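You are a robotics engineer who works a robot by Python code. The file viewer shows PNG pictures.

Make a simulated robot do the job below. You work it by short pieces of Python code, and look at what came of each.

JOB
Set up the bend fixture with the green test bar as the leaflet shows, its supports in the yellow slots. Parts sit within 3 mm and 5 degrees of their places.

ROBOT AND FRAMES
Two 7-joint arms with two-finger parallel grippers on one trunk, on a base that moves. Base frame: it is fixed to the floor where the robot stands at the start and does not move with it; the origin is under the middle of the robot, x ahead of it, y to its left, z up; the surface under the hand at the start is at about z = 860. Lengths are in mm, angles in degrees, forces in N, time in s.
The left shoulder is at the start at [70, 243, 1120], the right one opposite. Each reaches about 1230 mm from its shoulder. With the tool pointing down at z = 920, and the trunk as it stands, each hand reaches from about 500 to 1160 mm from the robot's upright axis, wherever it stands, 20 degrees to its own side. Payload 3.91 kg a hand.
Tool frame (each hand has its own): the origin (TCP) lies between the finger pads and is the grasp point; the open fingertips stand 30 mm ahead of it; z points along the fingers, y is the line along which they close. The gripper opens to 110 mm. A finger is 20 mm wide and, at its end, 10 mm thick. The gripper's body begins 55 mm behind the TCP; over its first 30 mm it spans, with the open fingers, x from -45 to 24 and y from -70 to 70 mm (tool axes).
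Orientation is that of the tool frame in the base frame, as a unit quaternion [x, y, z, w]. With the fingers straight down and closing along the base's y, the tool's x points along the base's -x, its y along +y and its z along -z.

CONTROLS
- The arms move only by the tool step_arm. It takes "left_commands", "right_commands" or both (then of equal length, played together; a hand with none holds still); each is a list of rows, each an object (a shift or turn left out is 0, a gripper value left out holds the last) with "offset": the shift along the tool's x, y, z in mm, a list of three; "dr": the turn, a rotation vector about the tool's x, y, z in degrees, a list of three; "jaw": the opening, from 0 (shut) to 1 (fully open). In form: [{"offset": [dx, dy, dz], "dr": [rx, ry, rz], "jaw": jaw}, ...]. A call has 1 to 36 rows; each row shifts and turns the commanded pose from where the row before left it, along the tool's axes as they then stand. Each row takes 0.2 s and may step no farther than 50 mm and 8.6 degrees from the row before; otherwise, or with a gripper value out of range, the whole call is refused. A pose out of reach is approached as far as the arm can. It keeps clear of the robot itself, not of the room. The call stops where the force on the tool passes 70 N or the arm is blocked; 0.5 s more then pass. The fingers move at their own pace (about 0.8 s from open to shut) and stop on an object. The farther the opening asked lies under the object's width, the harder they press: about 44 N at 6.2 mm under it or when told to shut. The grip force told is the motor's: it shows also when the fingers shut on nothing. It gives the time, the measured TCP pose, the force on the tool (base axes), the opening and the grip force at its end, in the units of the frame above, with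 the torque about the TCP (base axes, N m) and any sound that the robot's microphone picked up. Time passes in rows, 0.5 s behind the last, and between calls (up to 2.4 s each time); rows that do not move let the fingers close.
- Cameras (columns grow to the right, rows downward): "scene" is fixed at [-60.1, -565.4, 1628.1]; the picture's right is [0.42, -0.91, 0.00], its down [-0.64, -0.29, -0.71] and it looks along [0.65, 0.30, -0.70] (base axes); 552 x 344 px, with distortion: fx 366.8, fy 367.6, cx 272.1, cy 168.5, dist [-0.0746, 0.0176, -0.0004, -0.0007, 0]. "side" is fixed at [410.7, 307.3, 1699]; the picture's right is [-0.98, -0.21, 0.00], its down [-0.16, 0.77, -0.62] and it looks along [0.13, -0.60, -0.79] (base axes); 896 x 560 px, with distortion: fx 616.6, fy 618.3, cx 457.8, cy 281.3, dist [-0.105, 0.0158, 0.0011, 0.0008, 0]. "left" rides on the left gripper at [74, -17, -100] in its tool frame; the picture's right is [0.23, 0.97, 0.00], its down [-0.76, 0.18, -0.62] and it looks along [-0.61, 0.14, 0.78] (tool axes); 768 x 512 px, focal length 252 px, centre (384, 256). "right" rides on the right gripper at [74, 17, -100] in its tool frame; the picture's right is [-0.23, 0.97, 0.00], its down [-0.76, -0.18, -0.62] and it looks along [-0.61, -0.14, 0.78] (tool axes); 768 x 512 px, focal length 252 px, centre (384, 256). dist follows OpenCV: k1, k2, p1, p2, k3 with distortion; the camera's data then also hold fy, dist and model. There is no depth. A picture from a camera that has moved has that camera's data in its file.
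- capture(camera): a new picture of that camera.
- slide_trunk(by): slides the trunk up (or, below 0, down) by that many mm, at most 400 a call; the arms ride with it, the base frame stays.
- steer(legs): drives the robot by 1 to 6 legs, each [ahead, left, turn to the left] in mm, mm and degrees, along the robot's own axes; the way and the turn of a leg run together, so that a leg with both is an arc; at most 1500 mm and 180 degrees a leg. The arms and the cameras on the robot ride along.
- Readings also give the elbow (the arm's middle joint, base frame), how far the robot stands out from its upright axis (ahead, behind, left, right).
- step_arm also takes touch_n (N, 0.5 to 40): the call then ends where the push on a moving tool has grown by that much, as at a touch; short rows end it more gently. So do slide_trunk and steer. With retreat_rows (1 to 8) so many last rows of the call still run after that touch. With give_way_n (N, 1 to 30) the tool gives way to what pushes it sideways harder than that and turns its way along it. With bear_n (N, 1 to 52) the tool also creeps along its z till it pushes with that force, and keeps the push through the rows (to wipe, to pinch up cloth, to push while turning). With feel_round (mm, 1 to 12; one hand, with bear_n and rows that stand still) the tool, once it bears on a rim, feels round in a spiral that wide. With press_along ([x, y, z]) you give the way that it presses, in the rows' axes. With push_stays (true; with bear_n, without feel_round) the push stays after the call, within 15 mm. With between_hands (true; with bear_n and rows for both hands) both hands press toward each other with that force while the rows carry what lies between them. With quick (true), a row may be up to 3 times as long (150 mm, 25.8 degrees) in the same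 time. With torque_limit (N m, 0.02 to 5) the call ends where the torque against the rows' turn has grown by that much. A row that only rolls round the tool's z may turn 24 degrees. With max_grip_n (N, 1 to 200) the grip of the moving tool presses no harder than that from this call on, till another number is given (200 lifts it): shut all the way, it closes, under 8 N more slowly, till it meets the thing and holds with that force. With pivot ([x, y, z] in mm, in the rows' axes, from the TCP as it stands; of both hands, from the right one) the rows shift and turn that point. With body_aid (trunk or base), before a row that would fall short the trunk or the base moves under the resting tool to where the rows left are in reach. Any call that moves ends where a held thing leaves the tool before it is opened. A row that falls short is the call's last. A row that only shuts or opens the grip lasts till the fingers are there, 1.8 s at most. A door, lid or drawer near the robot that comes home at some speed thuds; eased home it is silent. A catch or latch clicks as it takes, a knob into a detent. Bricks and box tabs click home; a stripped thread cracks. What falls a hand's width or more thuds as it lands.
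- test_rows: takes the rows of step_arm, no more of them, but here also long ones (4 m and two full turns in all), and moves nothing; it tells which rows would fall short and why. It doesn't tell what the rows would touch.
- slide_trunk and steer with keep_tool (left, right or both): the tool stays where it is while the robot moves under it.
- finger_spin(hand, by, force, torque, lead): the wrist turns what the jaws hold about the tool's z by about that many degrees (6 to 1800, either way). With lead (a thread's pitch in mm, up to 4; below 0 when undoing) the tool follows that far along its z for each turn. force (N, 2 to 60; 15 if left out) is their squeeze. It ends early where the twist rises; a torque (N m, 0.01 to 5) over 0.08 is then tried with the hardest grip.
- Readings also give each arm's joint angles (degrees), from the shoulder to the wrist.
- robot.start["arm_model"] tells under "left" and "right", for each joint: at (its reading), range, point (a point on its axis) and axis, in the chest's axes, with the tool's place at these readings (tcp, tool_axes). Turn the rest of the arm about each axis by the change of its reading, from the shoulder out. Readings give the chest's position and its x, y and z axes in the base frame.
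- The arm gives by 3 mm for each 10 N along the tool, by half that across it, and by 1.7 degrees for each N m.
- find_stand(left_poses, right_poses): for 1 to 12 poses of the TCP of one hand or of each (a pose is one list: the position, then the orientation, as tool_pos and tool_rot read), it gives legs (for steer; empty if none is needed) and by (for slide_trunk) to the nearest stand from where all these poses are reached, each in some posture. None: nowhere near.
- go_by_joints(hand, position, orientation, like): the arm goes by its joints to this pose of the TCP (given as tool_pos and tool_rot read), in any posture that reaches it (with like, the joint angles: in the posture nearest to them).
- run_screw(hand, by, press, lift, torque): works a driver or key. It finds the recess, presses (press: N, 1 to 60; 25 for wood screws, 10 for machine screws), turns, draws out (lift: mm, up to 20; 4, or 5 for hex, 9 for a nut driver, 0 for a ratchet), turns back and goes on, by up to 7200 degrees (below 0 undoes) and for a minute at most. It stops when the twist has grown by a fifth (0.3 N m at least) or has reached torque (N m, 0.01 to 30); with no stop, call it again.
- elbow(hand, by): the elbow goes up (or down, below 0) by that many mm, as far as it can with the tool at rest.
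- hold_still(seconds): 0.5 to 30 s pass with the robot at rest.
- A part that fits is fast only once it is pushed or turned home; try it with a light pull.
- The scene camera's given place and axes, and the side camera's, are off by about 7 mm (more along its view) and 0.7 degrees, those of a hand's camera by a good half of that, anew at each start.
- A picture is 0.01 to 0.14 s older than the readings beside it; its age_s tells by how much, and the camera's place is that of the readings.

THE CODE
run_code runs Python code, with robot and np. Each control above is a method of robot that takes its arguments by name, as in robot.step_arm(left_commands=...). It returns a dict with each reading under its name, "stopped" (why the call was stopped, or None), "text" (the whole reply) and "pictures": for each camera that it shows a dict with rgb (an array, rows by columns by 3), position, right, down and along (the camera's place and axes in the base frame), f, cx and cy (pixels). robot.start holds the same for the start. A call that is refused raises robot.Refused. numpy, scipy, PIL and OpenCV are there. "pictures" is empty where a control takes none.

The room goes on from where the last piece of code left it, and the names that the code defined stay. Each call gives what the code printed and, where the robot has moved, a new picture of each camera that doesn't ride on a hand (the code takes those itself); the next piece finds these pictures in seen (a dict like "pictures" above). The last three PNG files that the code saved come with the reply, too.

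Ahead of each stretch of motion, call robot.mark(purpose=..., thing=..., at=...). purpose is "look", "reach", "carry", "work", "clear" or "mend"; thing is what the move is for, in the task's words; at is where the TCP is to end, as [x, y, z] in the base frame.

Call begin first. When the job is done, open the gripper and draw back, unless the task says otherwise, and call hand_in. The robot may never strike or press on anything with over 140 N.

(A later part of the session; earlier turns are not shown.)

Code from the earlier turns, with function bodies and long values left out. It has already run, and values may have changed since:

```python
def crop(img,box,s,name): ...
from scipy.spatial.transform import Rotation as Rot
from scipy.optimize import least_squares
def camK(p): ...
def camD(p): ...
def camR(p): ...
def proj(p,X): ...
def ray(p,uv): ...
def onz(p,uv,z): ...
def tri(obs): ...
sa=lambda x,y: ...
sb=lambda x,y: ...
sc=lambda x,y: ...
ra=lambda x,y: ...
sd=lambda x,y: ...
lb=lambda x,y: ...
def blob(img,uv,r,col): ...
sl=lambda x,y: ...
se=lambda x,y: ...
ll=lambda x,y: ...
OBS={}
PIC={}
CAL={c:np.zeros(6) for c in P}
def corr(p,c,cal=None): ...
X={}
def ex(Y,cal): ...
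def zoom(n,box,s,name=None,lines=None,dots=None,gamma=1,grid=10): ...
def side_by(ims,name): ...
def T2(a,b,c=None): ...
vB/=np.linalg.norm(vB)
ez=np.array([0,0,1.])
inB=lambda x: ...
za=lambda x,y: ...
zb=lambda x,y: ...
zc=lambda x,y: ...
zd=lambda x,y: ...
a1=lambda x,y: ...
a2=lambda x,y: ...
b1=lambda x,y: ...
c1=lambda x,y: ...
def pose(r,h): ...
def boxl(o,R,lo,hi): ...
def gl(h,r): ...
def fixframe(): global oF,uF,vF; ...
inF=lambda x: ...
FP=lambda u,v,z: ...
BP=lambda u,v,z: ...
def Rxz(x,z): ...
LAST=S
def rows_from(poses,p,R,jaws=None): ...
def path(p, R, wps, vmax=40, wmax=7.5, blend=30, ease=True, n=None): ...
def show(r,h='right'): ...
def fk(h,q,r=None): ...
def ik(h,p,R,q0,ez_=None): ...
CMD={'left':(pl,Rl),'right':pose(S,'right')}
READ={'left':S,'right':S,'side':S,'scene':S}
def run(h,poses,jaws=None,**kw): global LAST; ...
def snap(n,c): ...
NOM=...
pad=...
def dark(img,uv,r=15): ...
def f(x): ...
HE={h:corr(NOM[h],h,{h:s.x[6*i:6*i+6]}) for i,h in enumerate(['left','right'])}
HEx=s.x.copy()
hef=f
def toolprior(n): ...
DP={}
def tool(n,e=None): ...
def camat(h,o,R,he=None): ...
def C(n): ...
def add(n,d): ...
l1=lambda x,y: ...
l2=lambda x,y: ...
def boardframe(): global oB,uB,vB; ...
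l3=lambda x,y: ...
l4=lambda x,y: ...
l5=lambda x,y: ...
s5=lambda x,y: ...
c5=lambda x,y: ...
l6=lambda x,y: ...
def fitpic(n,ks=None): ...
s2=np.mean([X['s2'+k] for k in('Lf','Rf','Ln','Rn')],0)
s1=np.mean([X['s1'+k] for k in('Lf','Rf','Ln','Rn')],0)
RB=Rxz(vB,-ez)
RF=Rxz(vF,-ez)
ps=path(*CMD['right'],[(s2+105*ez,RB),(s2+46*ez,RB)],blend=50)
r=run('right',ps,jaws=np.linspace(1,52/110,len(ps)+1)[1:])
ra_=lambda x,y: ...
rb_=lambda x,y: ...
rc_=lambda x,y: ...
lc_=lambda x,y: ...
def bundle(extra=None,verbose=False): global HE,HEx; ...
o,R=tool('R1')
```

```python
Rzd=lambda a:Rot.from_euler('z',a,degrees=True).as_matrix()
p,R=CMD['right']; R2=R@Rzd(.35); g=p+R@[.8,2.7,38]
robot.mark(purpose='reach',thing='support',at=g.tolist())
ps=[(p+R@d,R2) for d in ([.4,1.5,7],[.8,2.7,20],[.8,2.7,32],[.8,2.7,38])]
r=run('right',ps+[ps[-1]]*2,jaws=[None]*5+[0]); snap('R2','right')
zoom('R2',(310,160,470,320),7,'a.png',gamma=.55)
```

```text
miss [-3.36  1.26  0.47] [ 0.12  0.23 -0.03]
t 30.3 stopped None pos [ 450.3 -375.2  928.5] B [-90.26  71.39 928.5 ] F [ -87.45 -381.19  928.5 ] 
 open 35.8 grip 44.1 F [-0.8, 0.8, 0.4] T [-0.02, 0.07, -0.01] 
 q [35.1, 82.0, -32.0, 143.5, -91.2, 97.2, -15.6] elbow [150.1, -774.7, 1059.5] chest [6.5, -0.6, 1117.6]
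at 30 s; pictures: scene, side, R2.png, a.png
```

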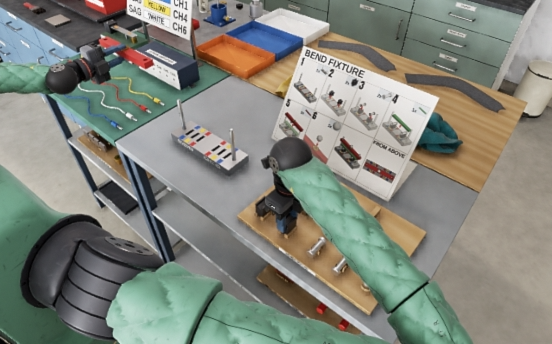

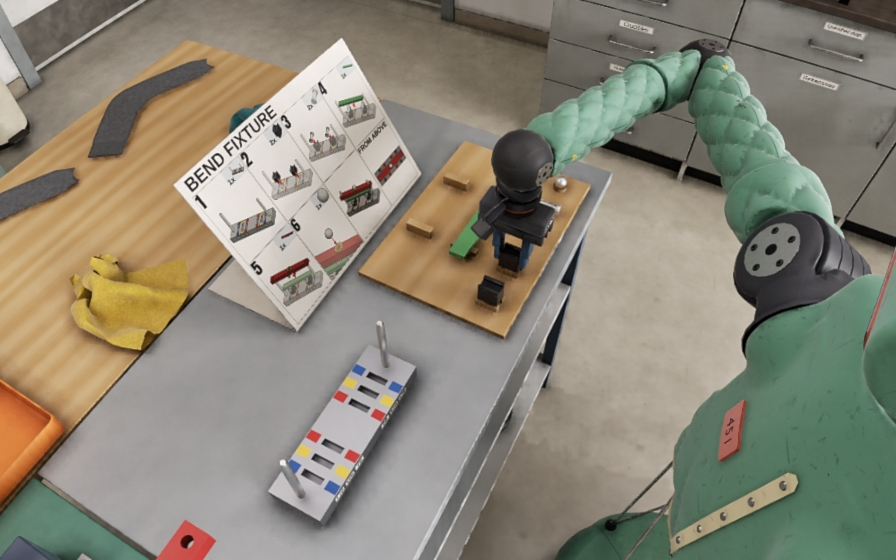

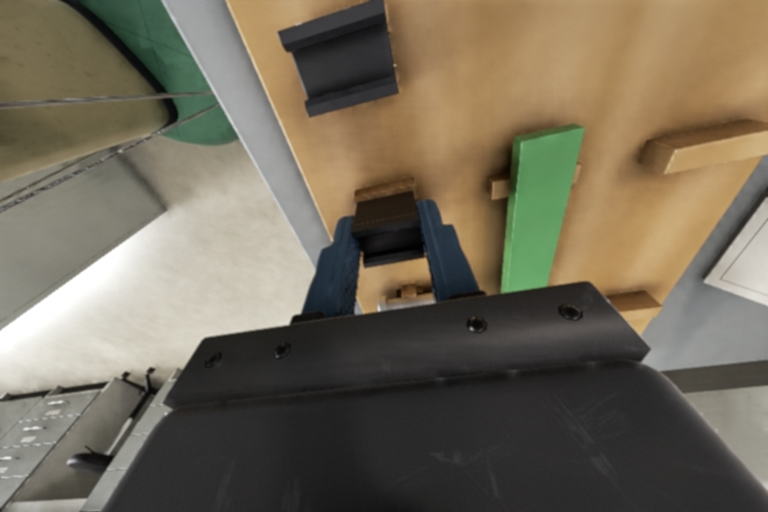

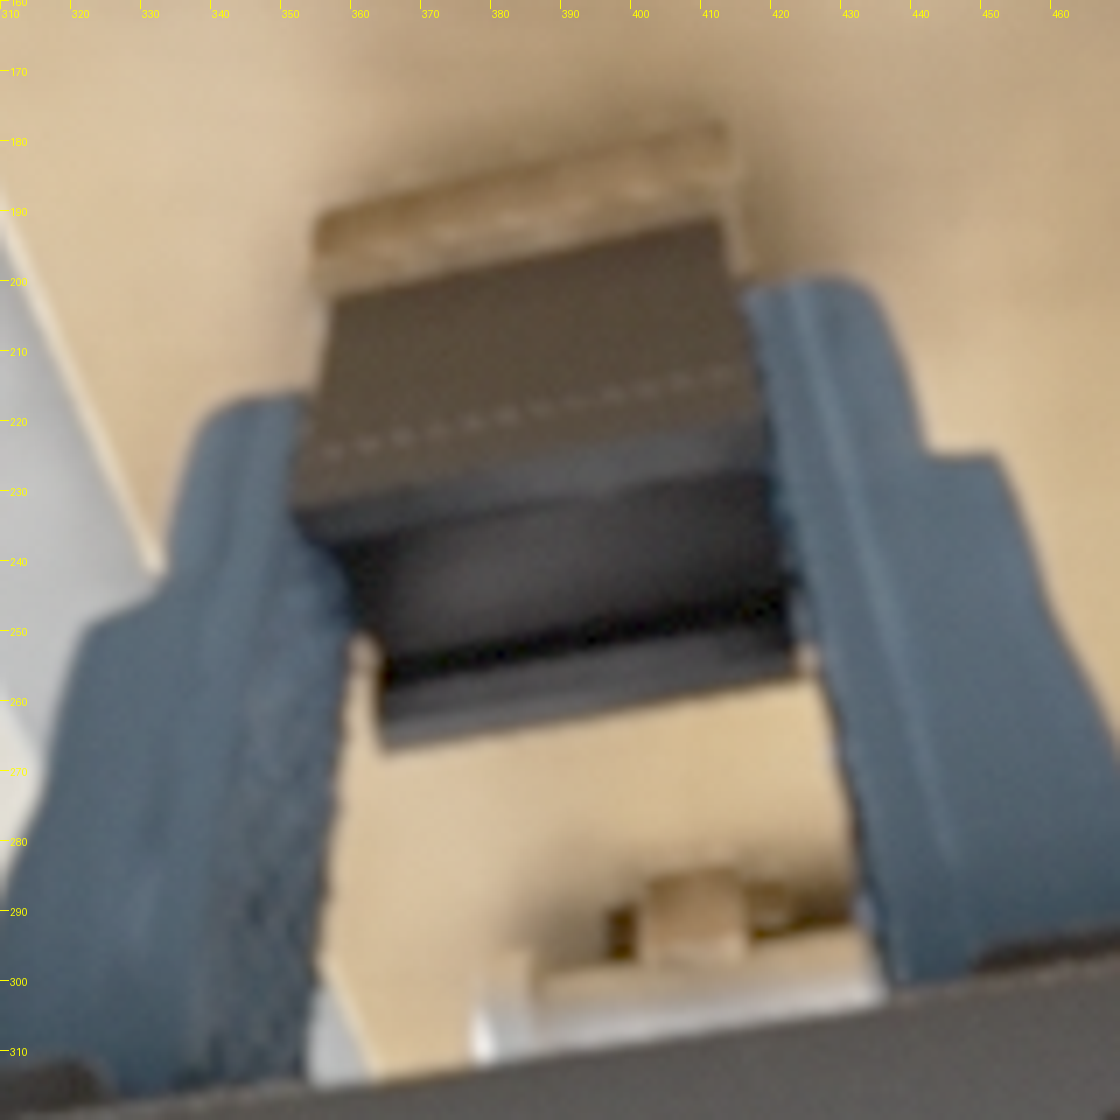

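```python
def clear(ps,boxes):
    m=1e9
    for a,b in ps:
        for k in('pL','pR'):
            for z in np.arange(890,1004,4):
                y=b.T@(np.array([X[k][0],X[k][1],z])-a)
                for lo,hi in boxes: m=min(m,np.linalg.norm(np.maximum(0,np.maximum(np.array(lo)-y,y-np.array(hi))))-5)
    return m
HB=[((-45,-70,-200),(24,70,-55)),((0,-10,-130),(95,40,-82))]
def rebase(h,o): CMD[h]=(np.array(o,float),CMD[h][1])
rebase('right',CMD['right'][0]+[-2.9,1,2.1]); CMD['right']=(CMD['right'][0],RB)
p,R=CMD['right']
ps=path(p,R,[(p+[0,0,82],R),(FP(-85,-110,1008),RF),(FP(0,-58.5,985),RF),(FP(0,-58.5,959),RF)],vmax=32,blend=30)
print(len(ps),clear(ps,HB+[((-15,-35,-55),(15,35,60))]))
robot.mark(purpose='carry',thing='support',at=FP(0,-58.5,935).tolist())
r=run('right',ps); snap('R3','right')
```

```text
18 9.90144127102232
miss [1.25 0.58 0.1 ] [-0.23  0.11 -0.31]
t 35.1 stopped None pos [620.8 -86.3 959.1] B [ -7.81 396.57 959.1 ] F [  1.05 -57.61 959.1 ] 
 open 35.8 grip 43.8 F [0.3, 0.3, -2.4] T [-0.04, 0.01, 0.0] 
 q [82.2, 40.8, -76.6, 122.7, -91.0, 100.2, 6.6] elbow [499.8, -567.5, 1064.4] chest [8.8, 2.7, 1117.2]
at 35 s; pictures: scene, side, R3.png
```

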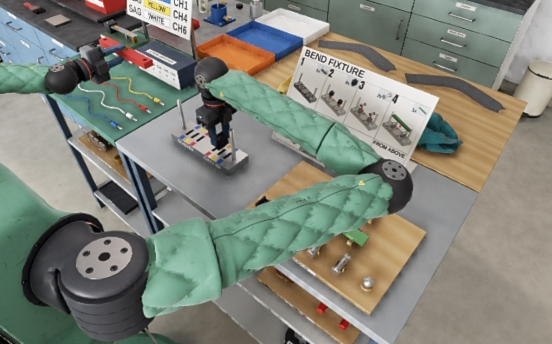

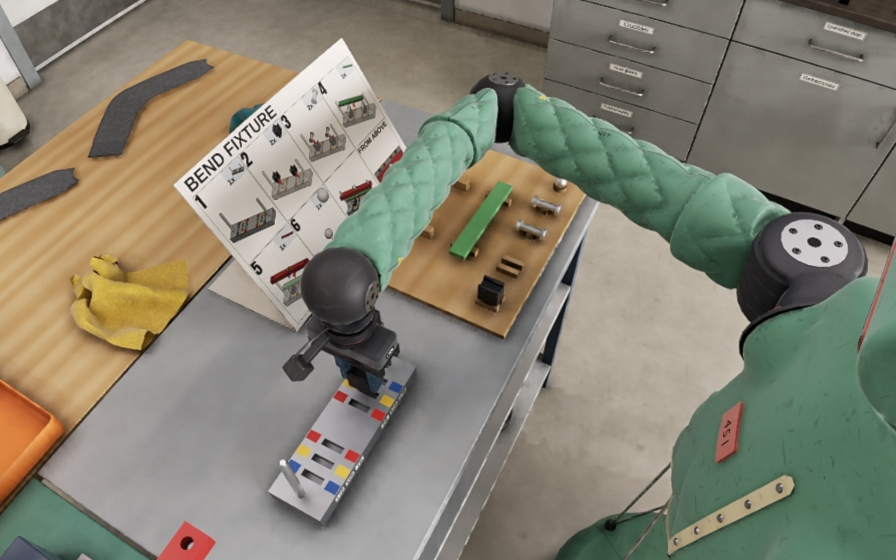

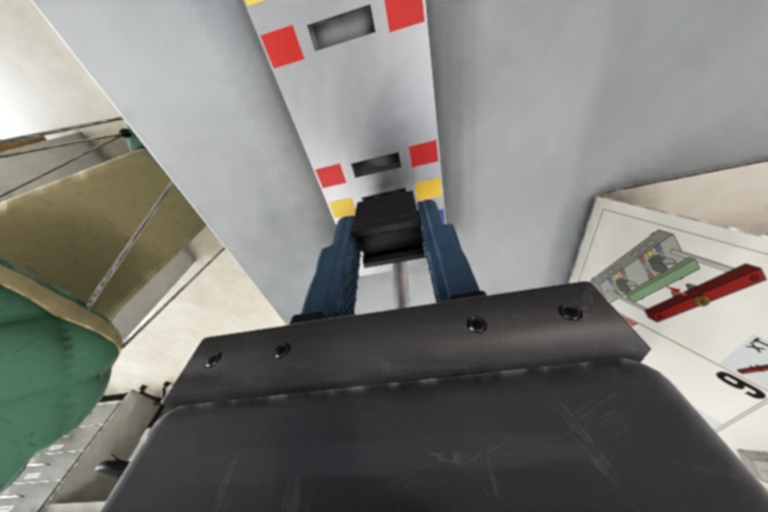

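```python
for c in('side','scene'): PIC[c+'R3']=(seen[c],c); READ[c+'R3']=LAST
zoom('R3',(305,130,465,290),7,'a.png',gamma=.55)
zoom('R3',(240,0,440,90),7,'b.png')
side_by([zoom('sideR3',(325,350,415,430),9,gamma=.6),zoom('sceneR3',(190,110,255,180),10,gamma=.6)],'c.png')
```

```text
at 35 s; pictures: a.png, b.png, c.png
```

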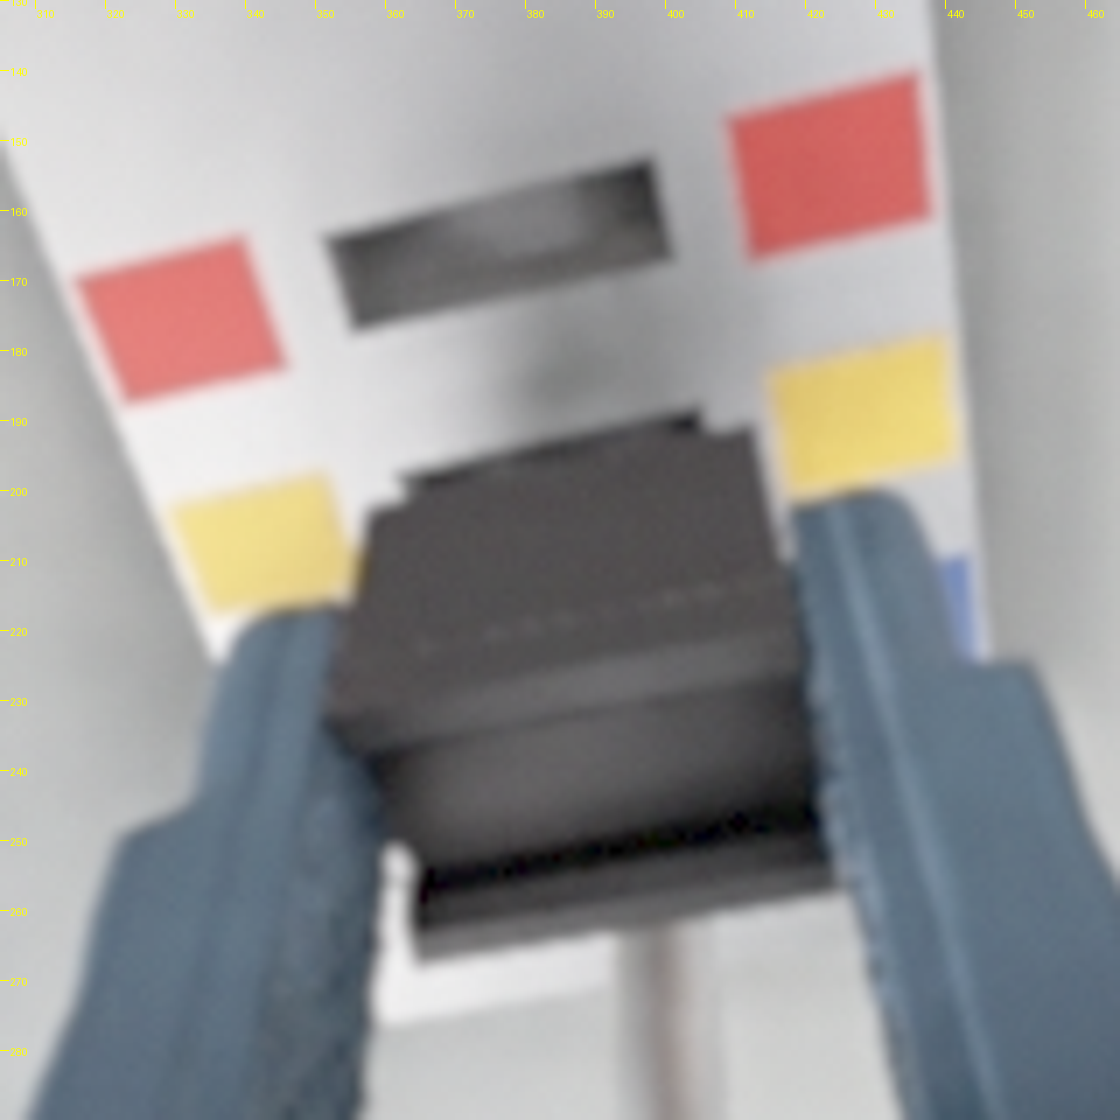

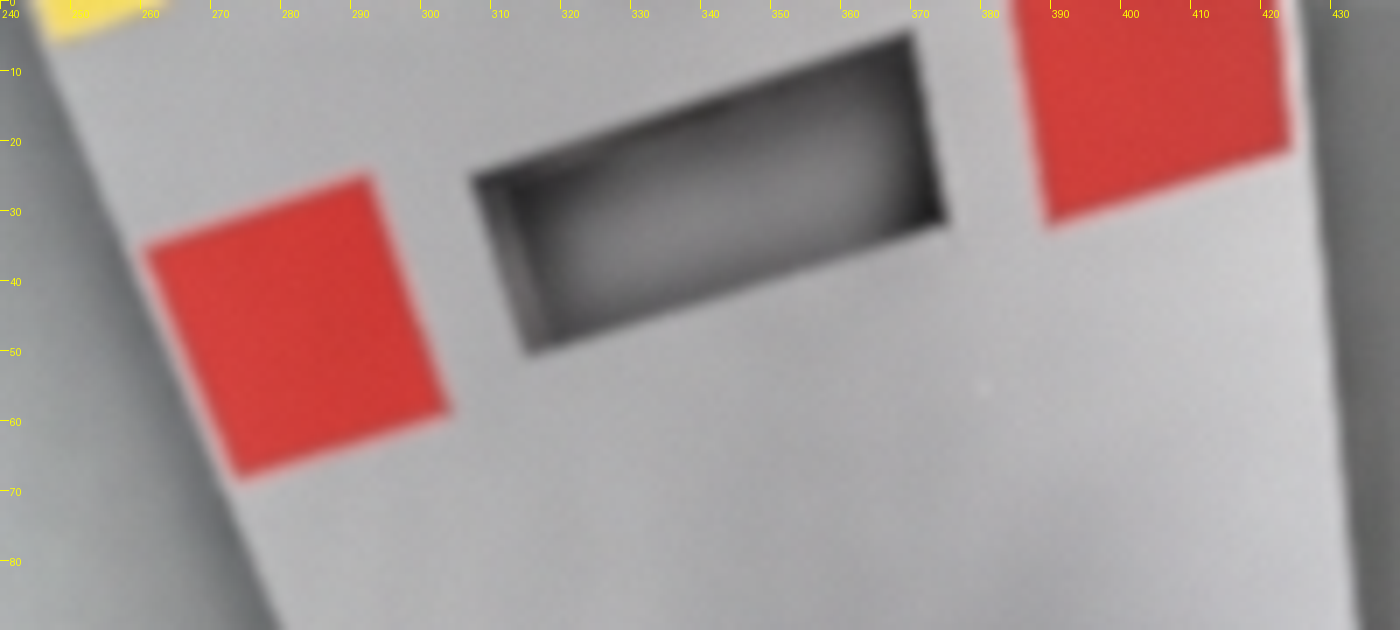

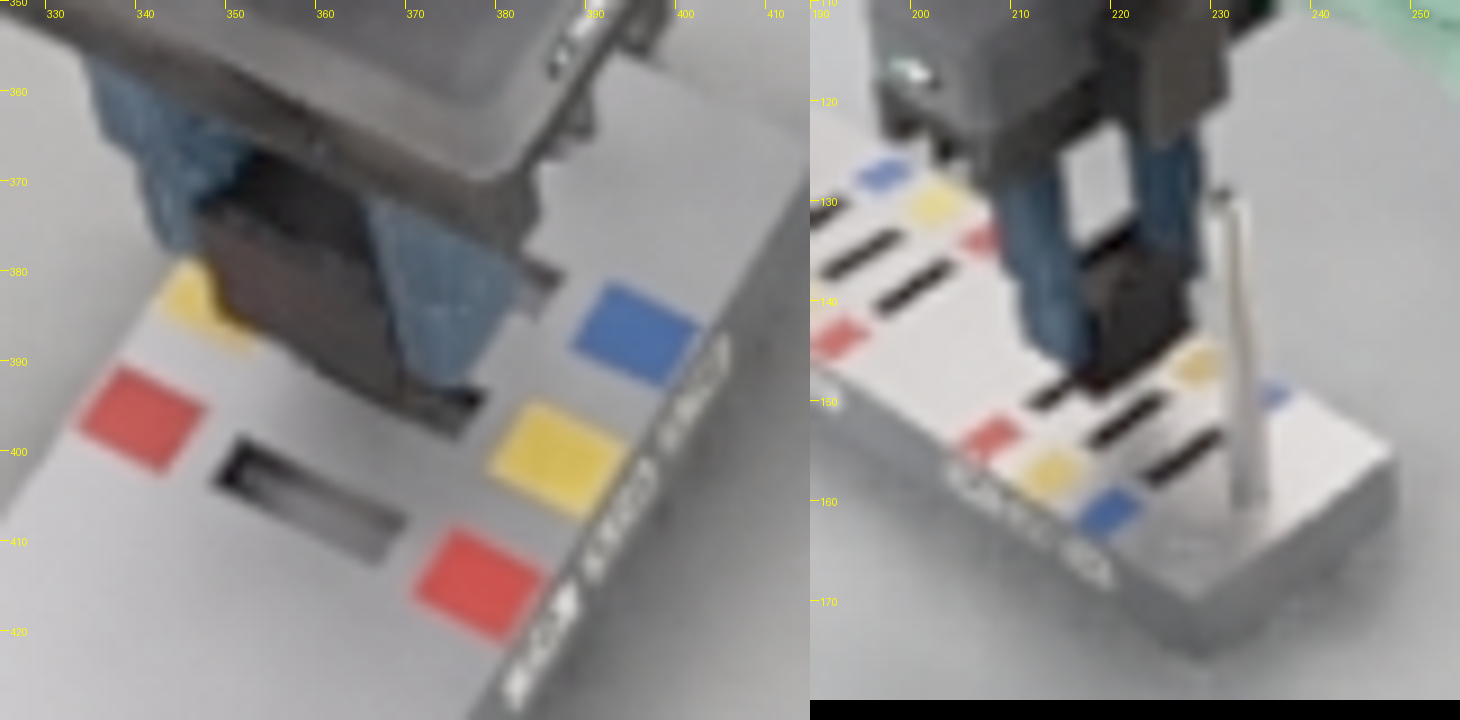

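```python
from scipy.ndimage import map_coordinates, gaussian_filter1d
A_=lambda x,y:(305+x/7,130+y/7); B_=lambda x,y:(240+x/7,y/7)
# (kind, side sign, v centre, du sign, dv sign, uv)
ob=[('s',0,35,-1,1,B_(466,175)),('s',0,35,1,1,B_(914,28)),('s',0,35,1,-1,B_(952,226)),('s',0,35,-1,-1,B_(526,361)),
('m',-1,35,-1,1,B_(141,249)),('m',-1,35,1,1,B_(372,171)),('m',-1,35,1,-1,B_(456,413)),('m',-1,35,-1,-1,B_(238,484)),('m',1,35,-1,-1,B_(1046,231)),('m',1,35,1,-1,B_(1295,151)),
('s',0,-35,-1,1,A_(321,235)),('s',0,-35,1,1,A_(654,155)),('s',0,-35,1,-1,A_(676,260)),('s',0,-35,-1,-1,A_(353,334)),
('m',-1,-35,-1,1,A_(72,277)),('m',-1,-35,1,1,A_(245,233)),('m',-1,-35,1,-1,A_(291,369)),('m',-1,-35,-1,-1,A_(127,408)),
('m',1,-35,-1,1,A_(724,117)),('m',1,-35,1,1,A_(920,69)),('m',1,-35,1,-1,A_(934,219)),('m',1,-35,-1,-1,A_(749,267)),
('s',0,-60,-1,1,A_(396,472)),('s',0,-60,1,1,A_(703,405)),('m',-1,-60,-1,1,A_(167,506)),('m',-1,-60,1,1,A_(328,470)),('m',1,-60,-1,1,A_(766,373)),('m',1,-60,1,1,A_(947,332)),('m',1,-60,1,-1,A_(958,461))]
def fx(x,n='R3'):
    p=camat('right',*tool(n,x[:6])); a,b,mu,mw,mh=x[6:]
    Y=[FP(du*a,c+dv*b,oF[2]) if k=='s' else FP(s*mu+du*mw,c+dv*mh,oF[2]) for k,s,c,du,dv,_ in ob]
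    return np.r_[x[:6]/[3,3,3,.2,.2,.3],((proj(p,Y)-[o[-1] for o in ob])/.3).ravel()]
s=least_squares(fx,np.r_[np.zeros(6),16,5,32,9,7]); print(s.x,np.abs(s.fun).max()); DP['R3']=s.x[:6]; FD=s.x[6:]
o,R=tool('R3'); print('tool F',inF(o),'rot err',np.degrees(Rot.from_matrix(R.T@RF).as_rotvec()),'slot in tool',R.T@(FP(0,-60,oF[2])-o),'post',R.T@(X['pR']-o))
R2_=lambda x,y:(310+x/7,160+y/7)
so=[((1,-1,1),A_(369,511)),((1,1,1),A_(755,425)),((-1,-1,0),A_(416,968)),((-1,1,0),R2_(800,678)),((1,-1,0),R2_(289,512)),((1,1,0),R2_(768,417))]
def fsup(so):
    f=lambda x:np.r_[(proj(HE['right'],[x[:3]+Rot.from_euler('y',x[3],degrees=True).apply([a*x[4],b*17.9,c*x[5]]) for (a,b,c),_ in so])-[o[1] for o in so]).ravel()/.4,x[3]/.4,(x[4]-12.9)/.2,(x[5]-34.3)/1]
    s=least_squares(f,[0,0,11,0,13,34]); print('support',s.x,np.abs(s.fun).max()); return s.x
sp=fsup(so)
```

```text
[ 1.82  1.4   0.34 -0.09  0.06 -0.1  16.29  5.16 31.88  8.95  6.96] 1.910330985523198
tool F [  2.88 -56.53 959.04] rot err [-0.04  0.34 -0.33] slot in tool [-3.07 -2.82 69.03] post [-56.07  -2.43 -41.98]
support [-3.26 -0.27 11.05 -0.04 12.65 34.68] 2.161689839018237
at 35 s; pictures: none, as the robot has not moved
```

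```python
Rv=lambda v:Rot.from_rotvec(np.radians(v)).as_matrix()
p,R=CMD['right']; R2=R@Rv([0,.3,-.33])
print('offset',tool('R3')[0]-p)
ps=[(p+R@d,R2) for d in ([-.15,-2.55,3],[-.1,-2.55,7],[-.1,-2.55,12],[-.05,-2.55,18],[0,-2.55,22],[0,-2.55,24],[0,-2.55,25])]
r=run('right',ps,touch_n=6); snap('R4','right')
zoom('R4',(295,130,465,300),6,'a.png',gamma=.55)
```

```text
offset [3.3  1.15 0.04]
miss [ 1.31 -1.79  8.9 ] [-0.16  0.47 -0.23]
t 36.7 stopped stopped in row 5 (right hand): the force on the tool changed by as much as was asked; the commanded pose now lies on the row's line, as far along as the tool got pos [618.4 -88.  942.9] B [ -9.63 394.26 942.9 ] F [ -0.81 -59.89 942.9 ] 
 open 35.8 grip 44.2 F [-0.5, 0.9, -2.0] T [0.03, 0.08, 0.03] 
 q [80.9, 41.2, -77.0, 123.0, -92.1, 99.2, 5.9] elbow [497.2, -571.4, 1055.0] chest [8.6, 2.8, 1117.2]
at 37 s; pictures: scene, side, R4.png, a.png
```

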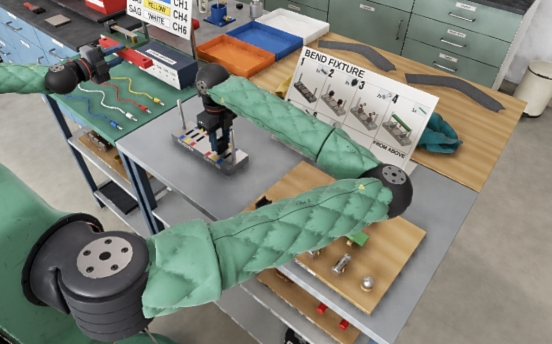

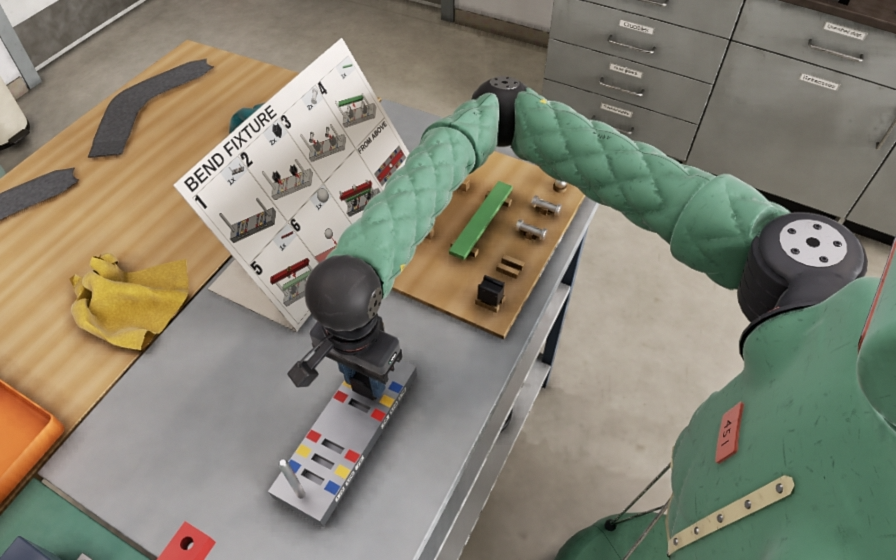

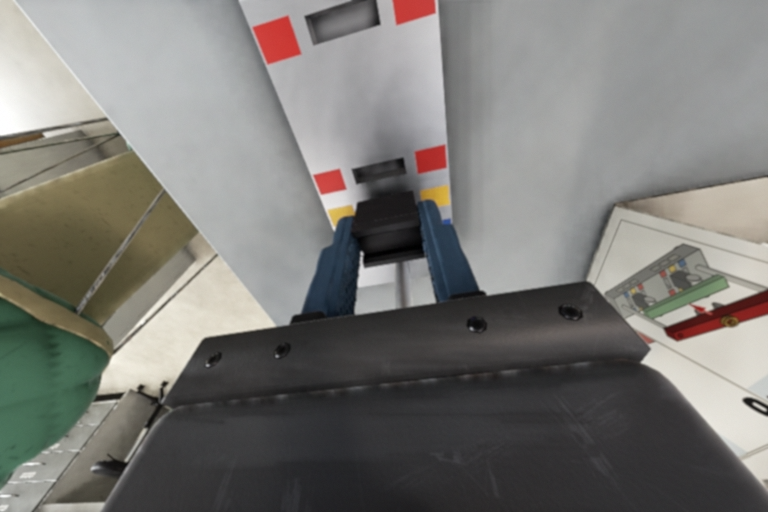

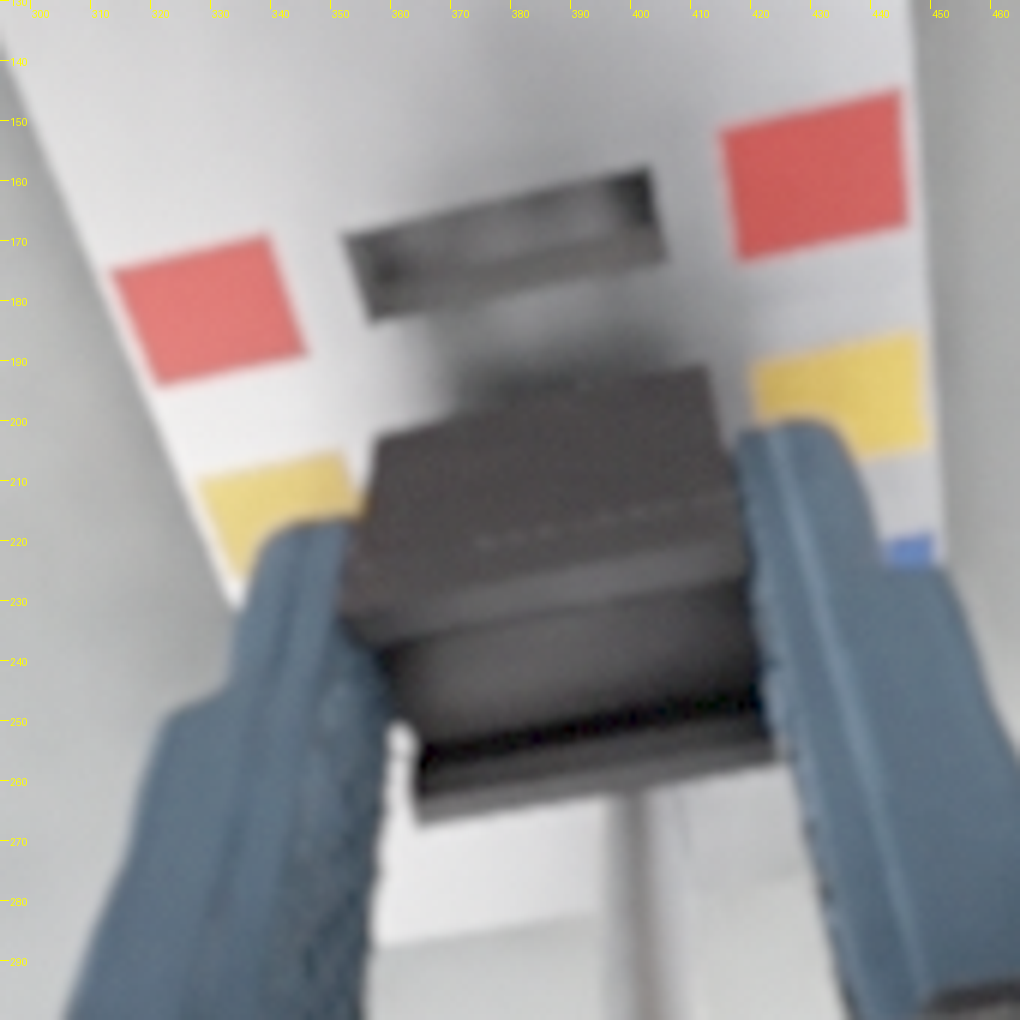

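```python
def edge_pts(p,img,a,b,n,rng,chan,sign=0,trim=.2):
    # a,b 3D ends; returns (t, measured uv, normal, strength); normal = left of a->b in the picture
    out=[]; ua,ub_=proj(p,[a,b]); d=(ub_-ua)/np.linalg.norm(ub_-ua); nr=np.array([d[1],-d[0]])
    for t in np.linspace(trim,1-trim,n):
        Y=a+(b-a)*t; c=proj(p,Y)[0]; ss=np.arange(-rng-2,rng+2.01,.25); q=c+ss[:,None]*nr
        if q[:,0].min()<2 or q[:,1].min()<2 or q[:,0].max()>img.shape[1]-3 or q[:,1].max()>img.shape[0]-3: continue
        v=np.mean([map_coordinates(chan,[(q+k*d)[:,1]-.5,(q+k*d)[:,0]-.5],order=1) for k in(-1,0,1)],0)
        g=gaussian_filter1d(v,3,order=1)*4; g=np.abs(g) if sign==0 else g*sign
        i=8+np.argmax(g[8:-8]); lo,hi=max(0,i-6),i+7; w=np.clip(g[lo:hi]-.4*g[i],0,None)
        if g[i]>6: out.append((Y,c+nr*(w@ss[lo:hi])/w.sum(),nr,g[i]))
    return out
def fitfix(n,skip=(),draw=None,init=(2,1.2,0),rngs=(7,3,2)):
    img=PIC[n][0]['rgb'].astype(float); h=PIC[n][1]; lum=img.mean(2)
    ch={35:img[...,1],60:img[...,2],85:img[...,0]}
    isc={35:lambda c:c[0]>1.7*c[1] and c[0]>70,60:lambda c:c[1]>1.35*c[2] and c[1]>90 and c[0]>c[1],85:lambda c:c[2]>1.6*c[0] and c[2]>1.45*c[1] and c[2]>95}
    e=np.r_[init,0,0,0.]; px=lambda uv:img[int(np.clip(uv[1],0,511)),int(np.clip(uv[0],0,767))]
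    for rng in rngs:
        p=camat(h,*tool(n,e)); E=[]
        for c in (-85,-60,-35,35,60,85):
            for su in(-1,1):
                if (c,su) in skip: continue
                cs=[FP(su*FD[2]+a*FD[3],c+b*FD[4],oF[2]) for a,b in((-1,-1),(1,-1),(1,1),(-1,1))]
                if min((y-p['position'])@p['along'] for y in cs)<20: continue
                cen=proj(p,np.mean(cs,0))[0]
                for i in range(4):
                    a,b=cs[i],cs[(i+1)%4]; ua,u2=proj(p,[a,b]); d=u2-ua
                    if np.array([d[1],-d[0]])@(ua-cen)<0: a,b=b,a
                    for Y,uv,nr,g in edge_pts(p,img,a,b,5,rng,ch[abs(c)],1):
                        o_=px(uv+2.2*nr)
                        if isc[abs(c)](px(uv-3*nr)) and o_.min()>85 and np.ptp(o_)<45 and abs(inF(Y)[0])<40: E.append((Y,uv,nr))
        Y=np.array([a[0] for a in E]);U=np.array([a[1] for a in E]);N=np.array([a[2] for a in E])
        s=least_squares(lambda x:np.r_[x/[3,3,3,.2,.2,.3],((proj(camat(h,*tool(n,x)),Y)-U)*N).sum(1)/.5],e,loss='soft_l1'); e=s.x
    DP[n]=e; o,R=tool(n); print(n,len(E),'e',e,'rms',np.std(s.fun[6:])*.5,'tool F',inF(o))
    return o,R
for n in('R3','R4'):
    o,R=fitfix(n); print(' rot err',np.degrees(Rot.from_matrix(R.T@RF).as_rotvec()),'slot in tool',R.T@(FP(0,-60,oF[2])-o),'post',R.T@(X['pR']-o))
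A4=lambda x,y:(295+x/6,130+y/6)
print([np.subtract(A4(*a),A_(*b)) for a,b in [((376,438),(369,511)),((708,364),(755,425)),((416,829),(416,968))]])
for c in('side','scene'): PIC[c+'R4']=(seen[c],c); READ[c+'R4']=LAST
side_by([zoom('sideR4',(325,350,415,430),9,gamma=.6),zoom('sceneR4',(190,110,255,180),10,gamma=.6)],'c.png')
```

```text
R3 75 e [ 1.57  1.36 -0.05 -0.1   0.01 -0.22] rms 0.27141781766026135 tool F [  2.65 -56.63 958.65]
 rot err [ 0.02  0.34 -0.45] slot in tool [-2.98 -2.65 68.64] post [-55.97  -2.04 -42.37]
R4 68 e [ 1.46  1.55  0.35 -0.01 -0.02 -0.08] rms 0.23702830278576098 tool F [  0.87 -58.2  943.02]
 rot err [-0.38 -0.03  0.09] slot in tool [-1.83 -0.52 53.  ] post [-54.1   -1.18 -58.35]
[array([-0.05,  0.  ]), array([ 0.14, -0.05]), array([-0.1 , -0.12])]
at 37 s; pictures: c.png
```

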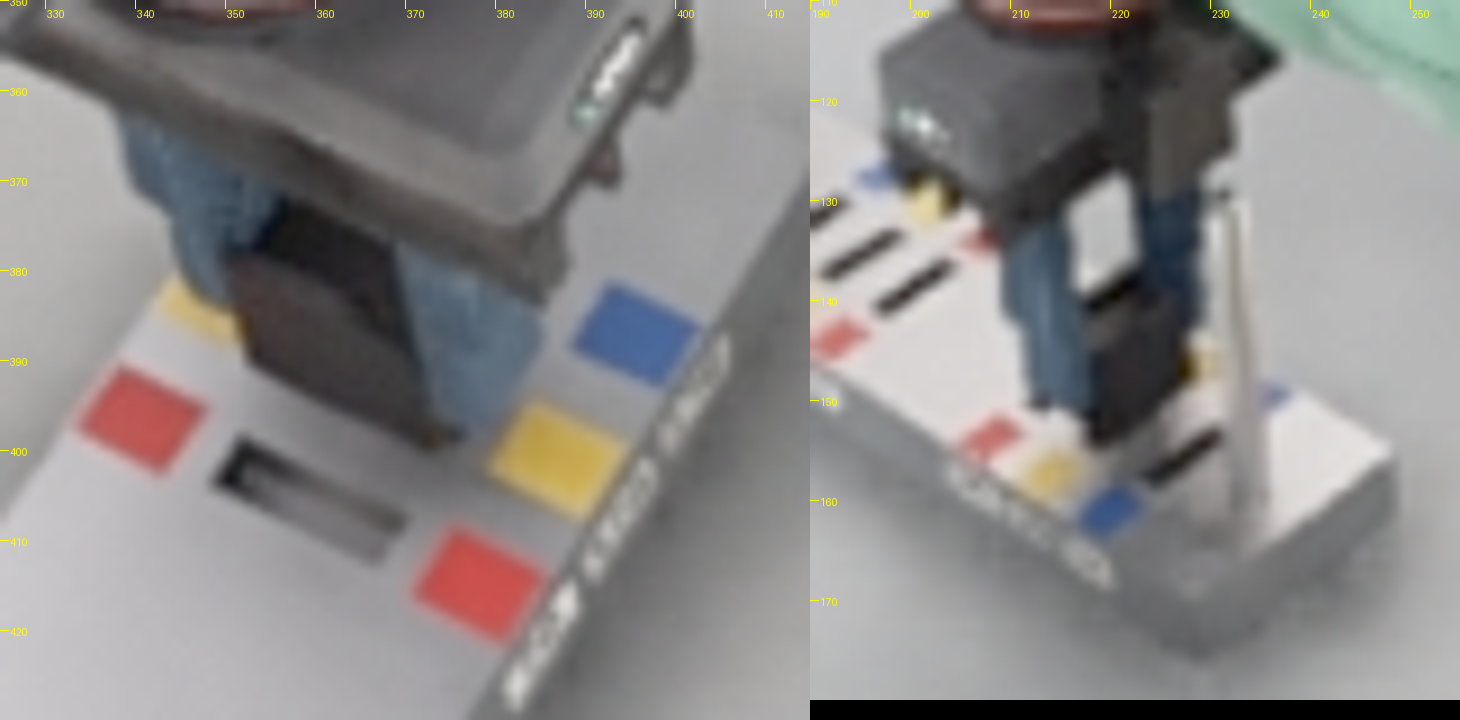

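```python
o,R=tool('R4'); CMD['right']=(o,R); p=o
ps=[(p+R@d,R) for d in ([1.3,-.2,.5],[1.3,-.2,3.5],[1.3,-.2,6.5],[1.3,-.2,8],[1.3,-.2,9.5])]
r=run('right',ps,touch_n=8); snap('R5','right')
o,R=fitfix('R5'); print(' rot err',np.degrees(Rot.from_matrix(R.T@RF).as_rotvec()),'slot in tool',R.T@(FP(0,-60,oF[2])-o))
zoom('R5',(295,130,465,300),6,'a.png',gamma=.55)
```

```text
miss [-1.05 -1.62  8.87] [-0.45 -0.32  0.01]
t 37.9 stopped stopped in row 3 (right hand): the force on the tool changed by as much as was asked; the commanded pose now lies on the row's line, as far along as the tool got pos [619.5 -87.1 942.4] B [ -8.83 395.43 942.4 ] F [  0.01 -58.73 942.4 ] 
 open 35.8 grip 43.8 F [-0.6, -3.2, -4.0] T [-0.11, 0.06, -0.04] 
 q [81.0, 40.9, -77.2, 123.1, -92.4, 99.5, 6.2] elbow [496.3, -565.6, 1059.6] chest [8.7, 2.4, 1117.2]
R5 67 e [ 0.86  1.76  0.18 -0.05 -0.01 -0.14] rms 0.20267502757422617 tool F [  0.29 -57.5  942.37]
 rot err [-0.02  0.37  0.02] slot in tool [-2.16 -0.28 52.36]
at 38 s; pictures: scene, side, R5.png, a.png
```

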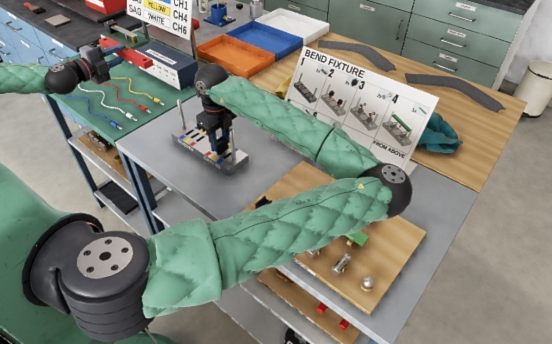

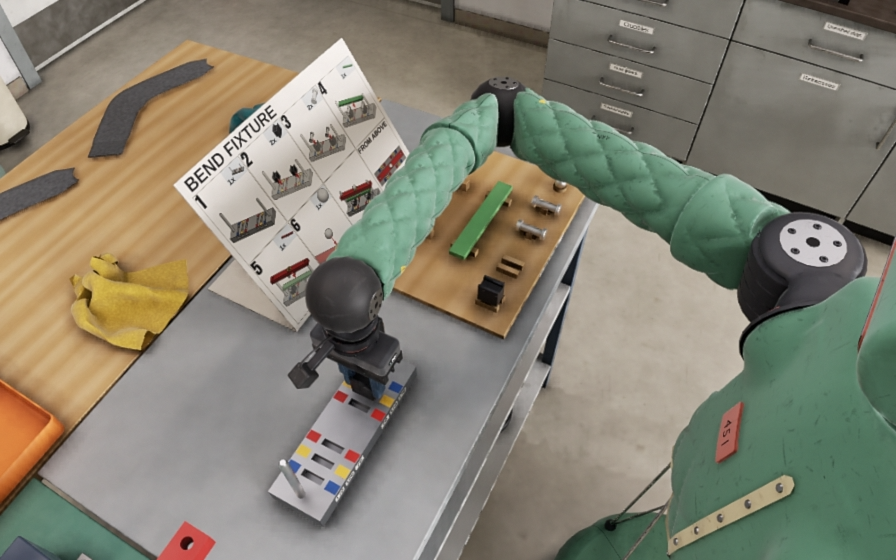

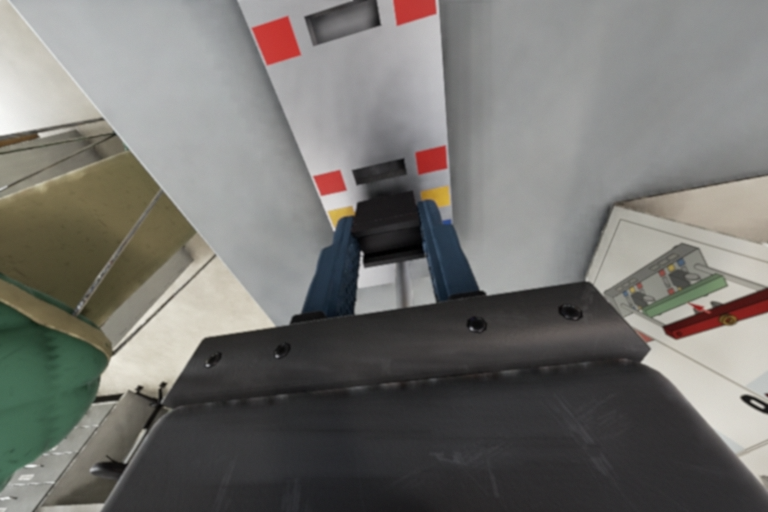

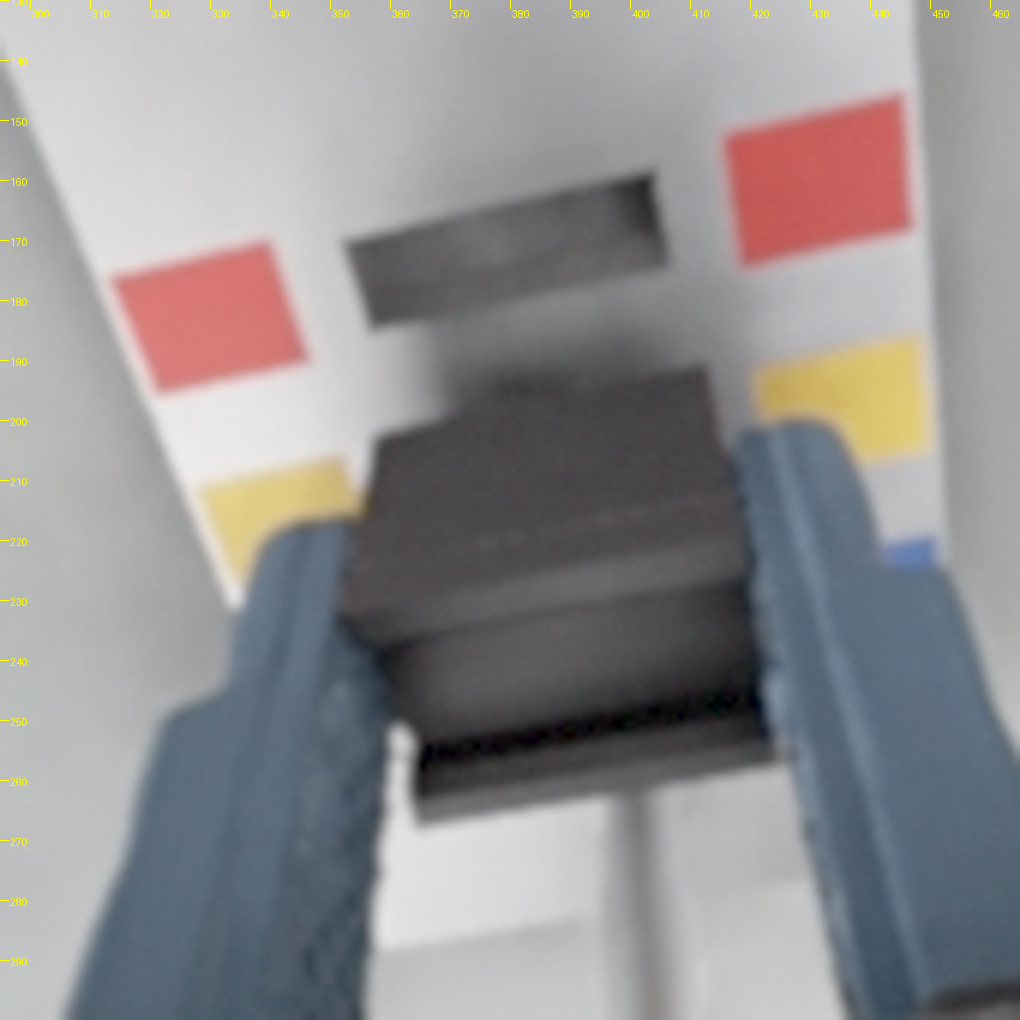

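```python
print(r['text'])
for c in('side','scene'): PIC[c+'R5']=(seen[c],c); READ[c+'R5']=LAST
o,R=tool('R5')
L=boxl(o,R,(-45,-15,-90),(-24,15,-57))+boxl(o,R,(-3.26-12.8,-18,11),(-3.26+12.8,18,45.7))
side_by([zoom('sideR5',(325,350,415,430),9,gamma=.6,lines=L[12:]),zoom('sceneR5',(195,105,255,170),12,gamma=.6,lines=L,dots=[X['pR']])],'c.png')
zoom('R2',(265,0,415,125),7,'a.png',gamma=.6,dots=[X[k] for k in X if k[0]=='s'])
zoom('R2',(485,110,768,200),5,'b.png',gamma=.8,dots=[X[k] for k in X if k[:4]=='rest' or k[0] in 'gl'])
```

```text
time: 37.9
left_tool_pos: [696.6, 319.0, 1084.0]
left_tool_rot: [0.56, 0.43, 0.431, 0.562]
left_ft_force: [-0.3, 1.5, -4.9]
left_wrist_torque: [0.03, 0.14, -0.02]
left_opening: 26.0
left_grasp_force: 44.0
left_joint angles: [108.3, 78.6, -113.7, 137.0, -9.5, -43.2, 9.9]
left_elbow: [210.2, 766.9, 1145.1]
right_tool_pos: [619.5, -87.1, 942.4]
right_tool_rot: [0.794, 0.608, -0.002, 0.002]
right_ft_force: [-0.6, -3.2, -4.0]
right_wrist_torque: [-0.11, 0.06, -0.04]
right_opening: 35.8
right_grasp_force: 43.8
right_joint angles: [81.0, 40.9, -77.2, 123.1, -92.4, 99.5, 6.2]
right_elbow: [496.3, -565.6, 1059.6]
right joints allow a turn about the tool's z of: [160.0, -170.0]
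trunk travel left (down, up): [-563.0, 377.0]
robot x, y, heading: [-0.1, -2.5, 0.1]
stands out: [728.0, 270.0, 854.0, 653.0]
chest position: [8.7, 2.4, 1117.2]
chest axes: [[1.0, 0.0, -0.0083], [0.0, 1.0, -0.0018], [0.0083, 0.0018, 1.0]]
stopped in row 3 (right hand): the force on the tool changed by as much as was asked; the commanded pose now lies on the row's line, as far along as the tool got
at 38 s; pictures: c.png, a.png, b.png
```

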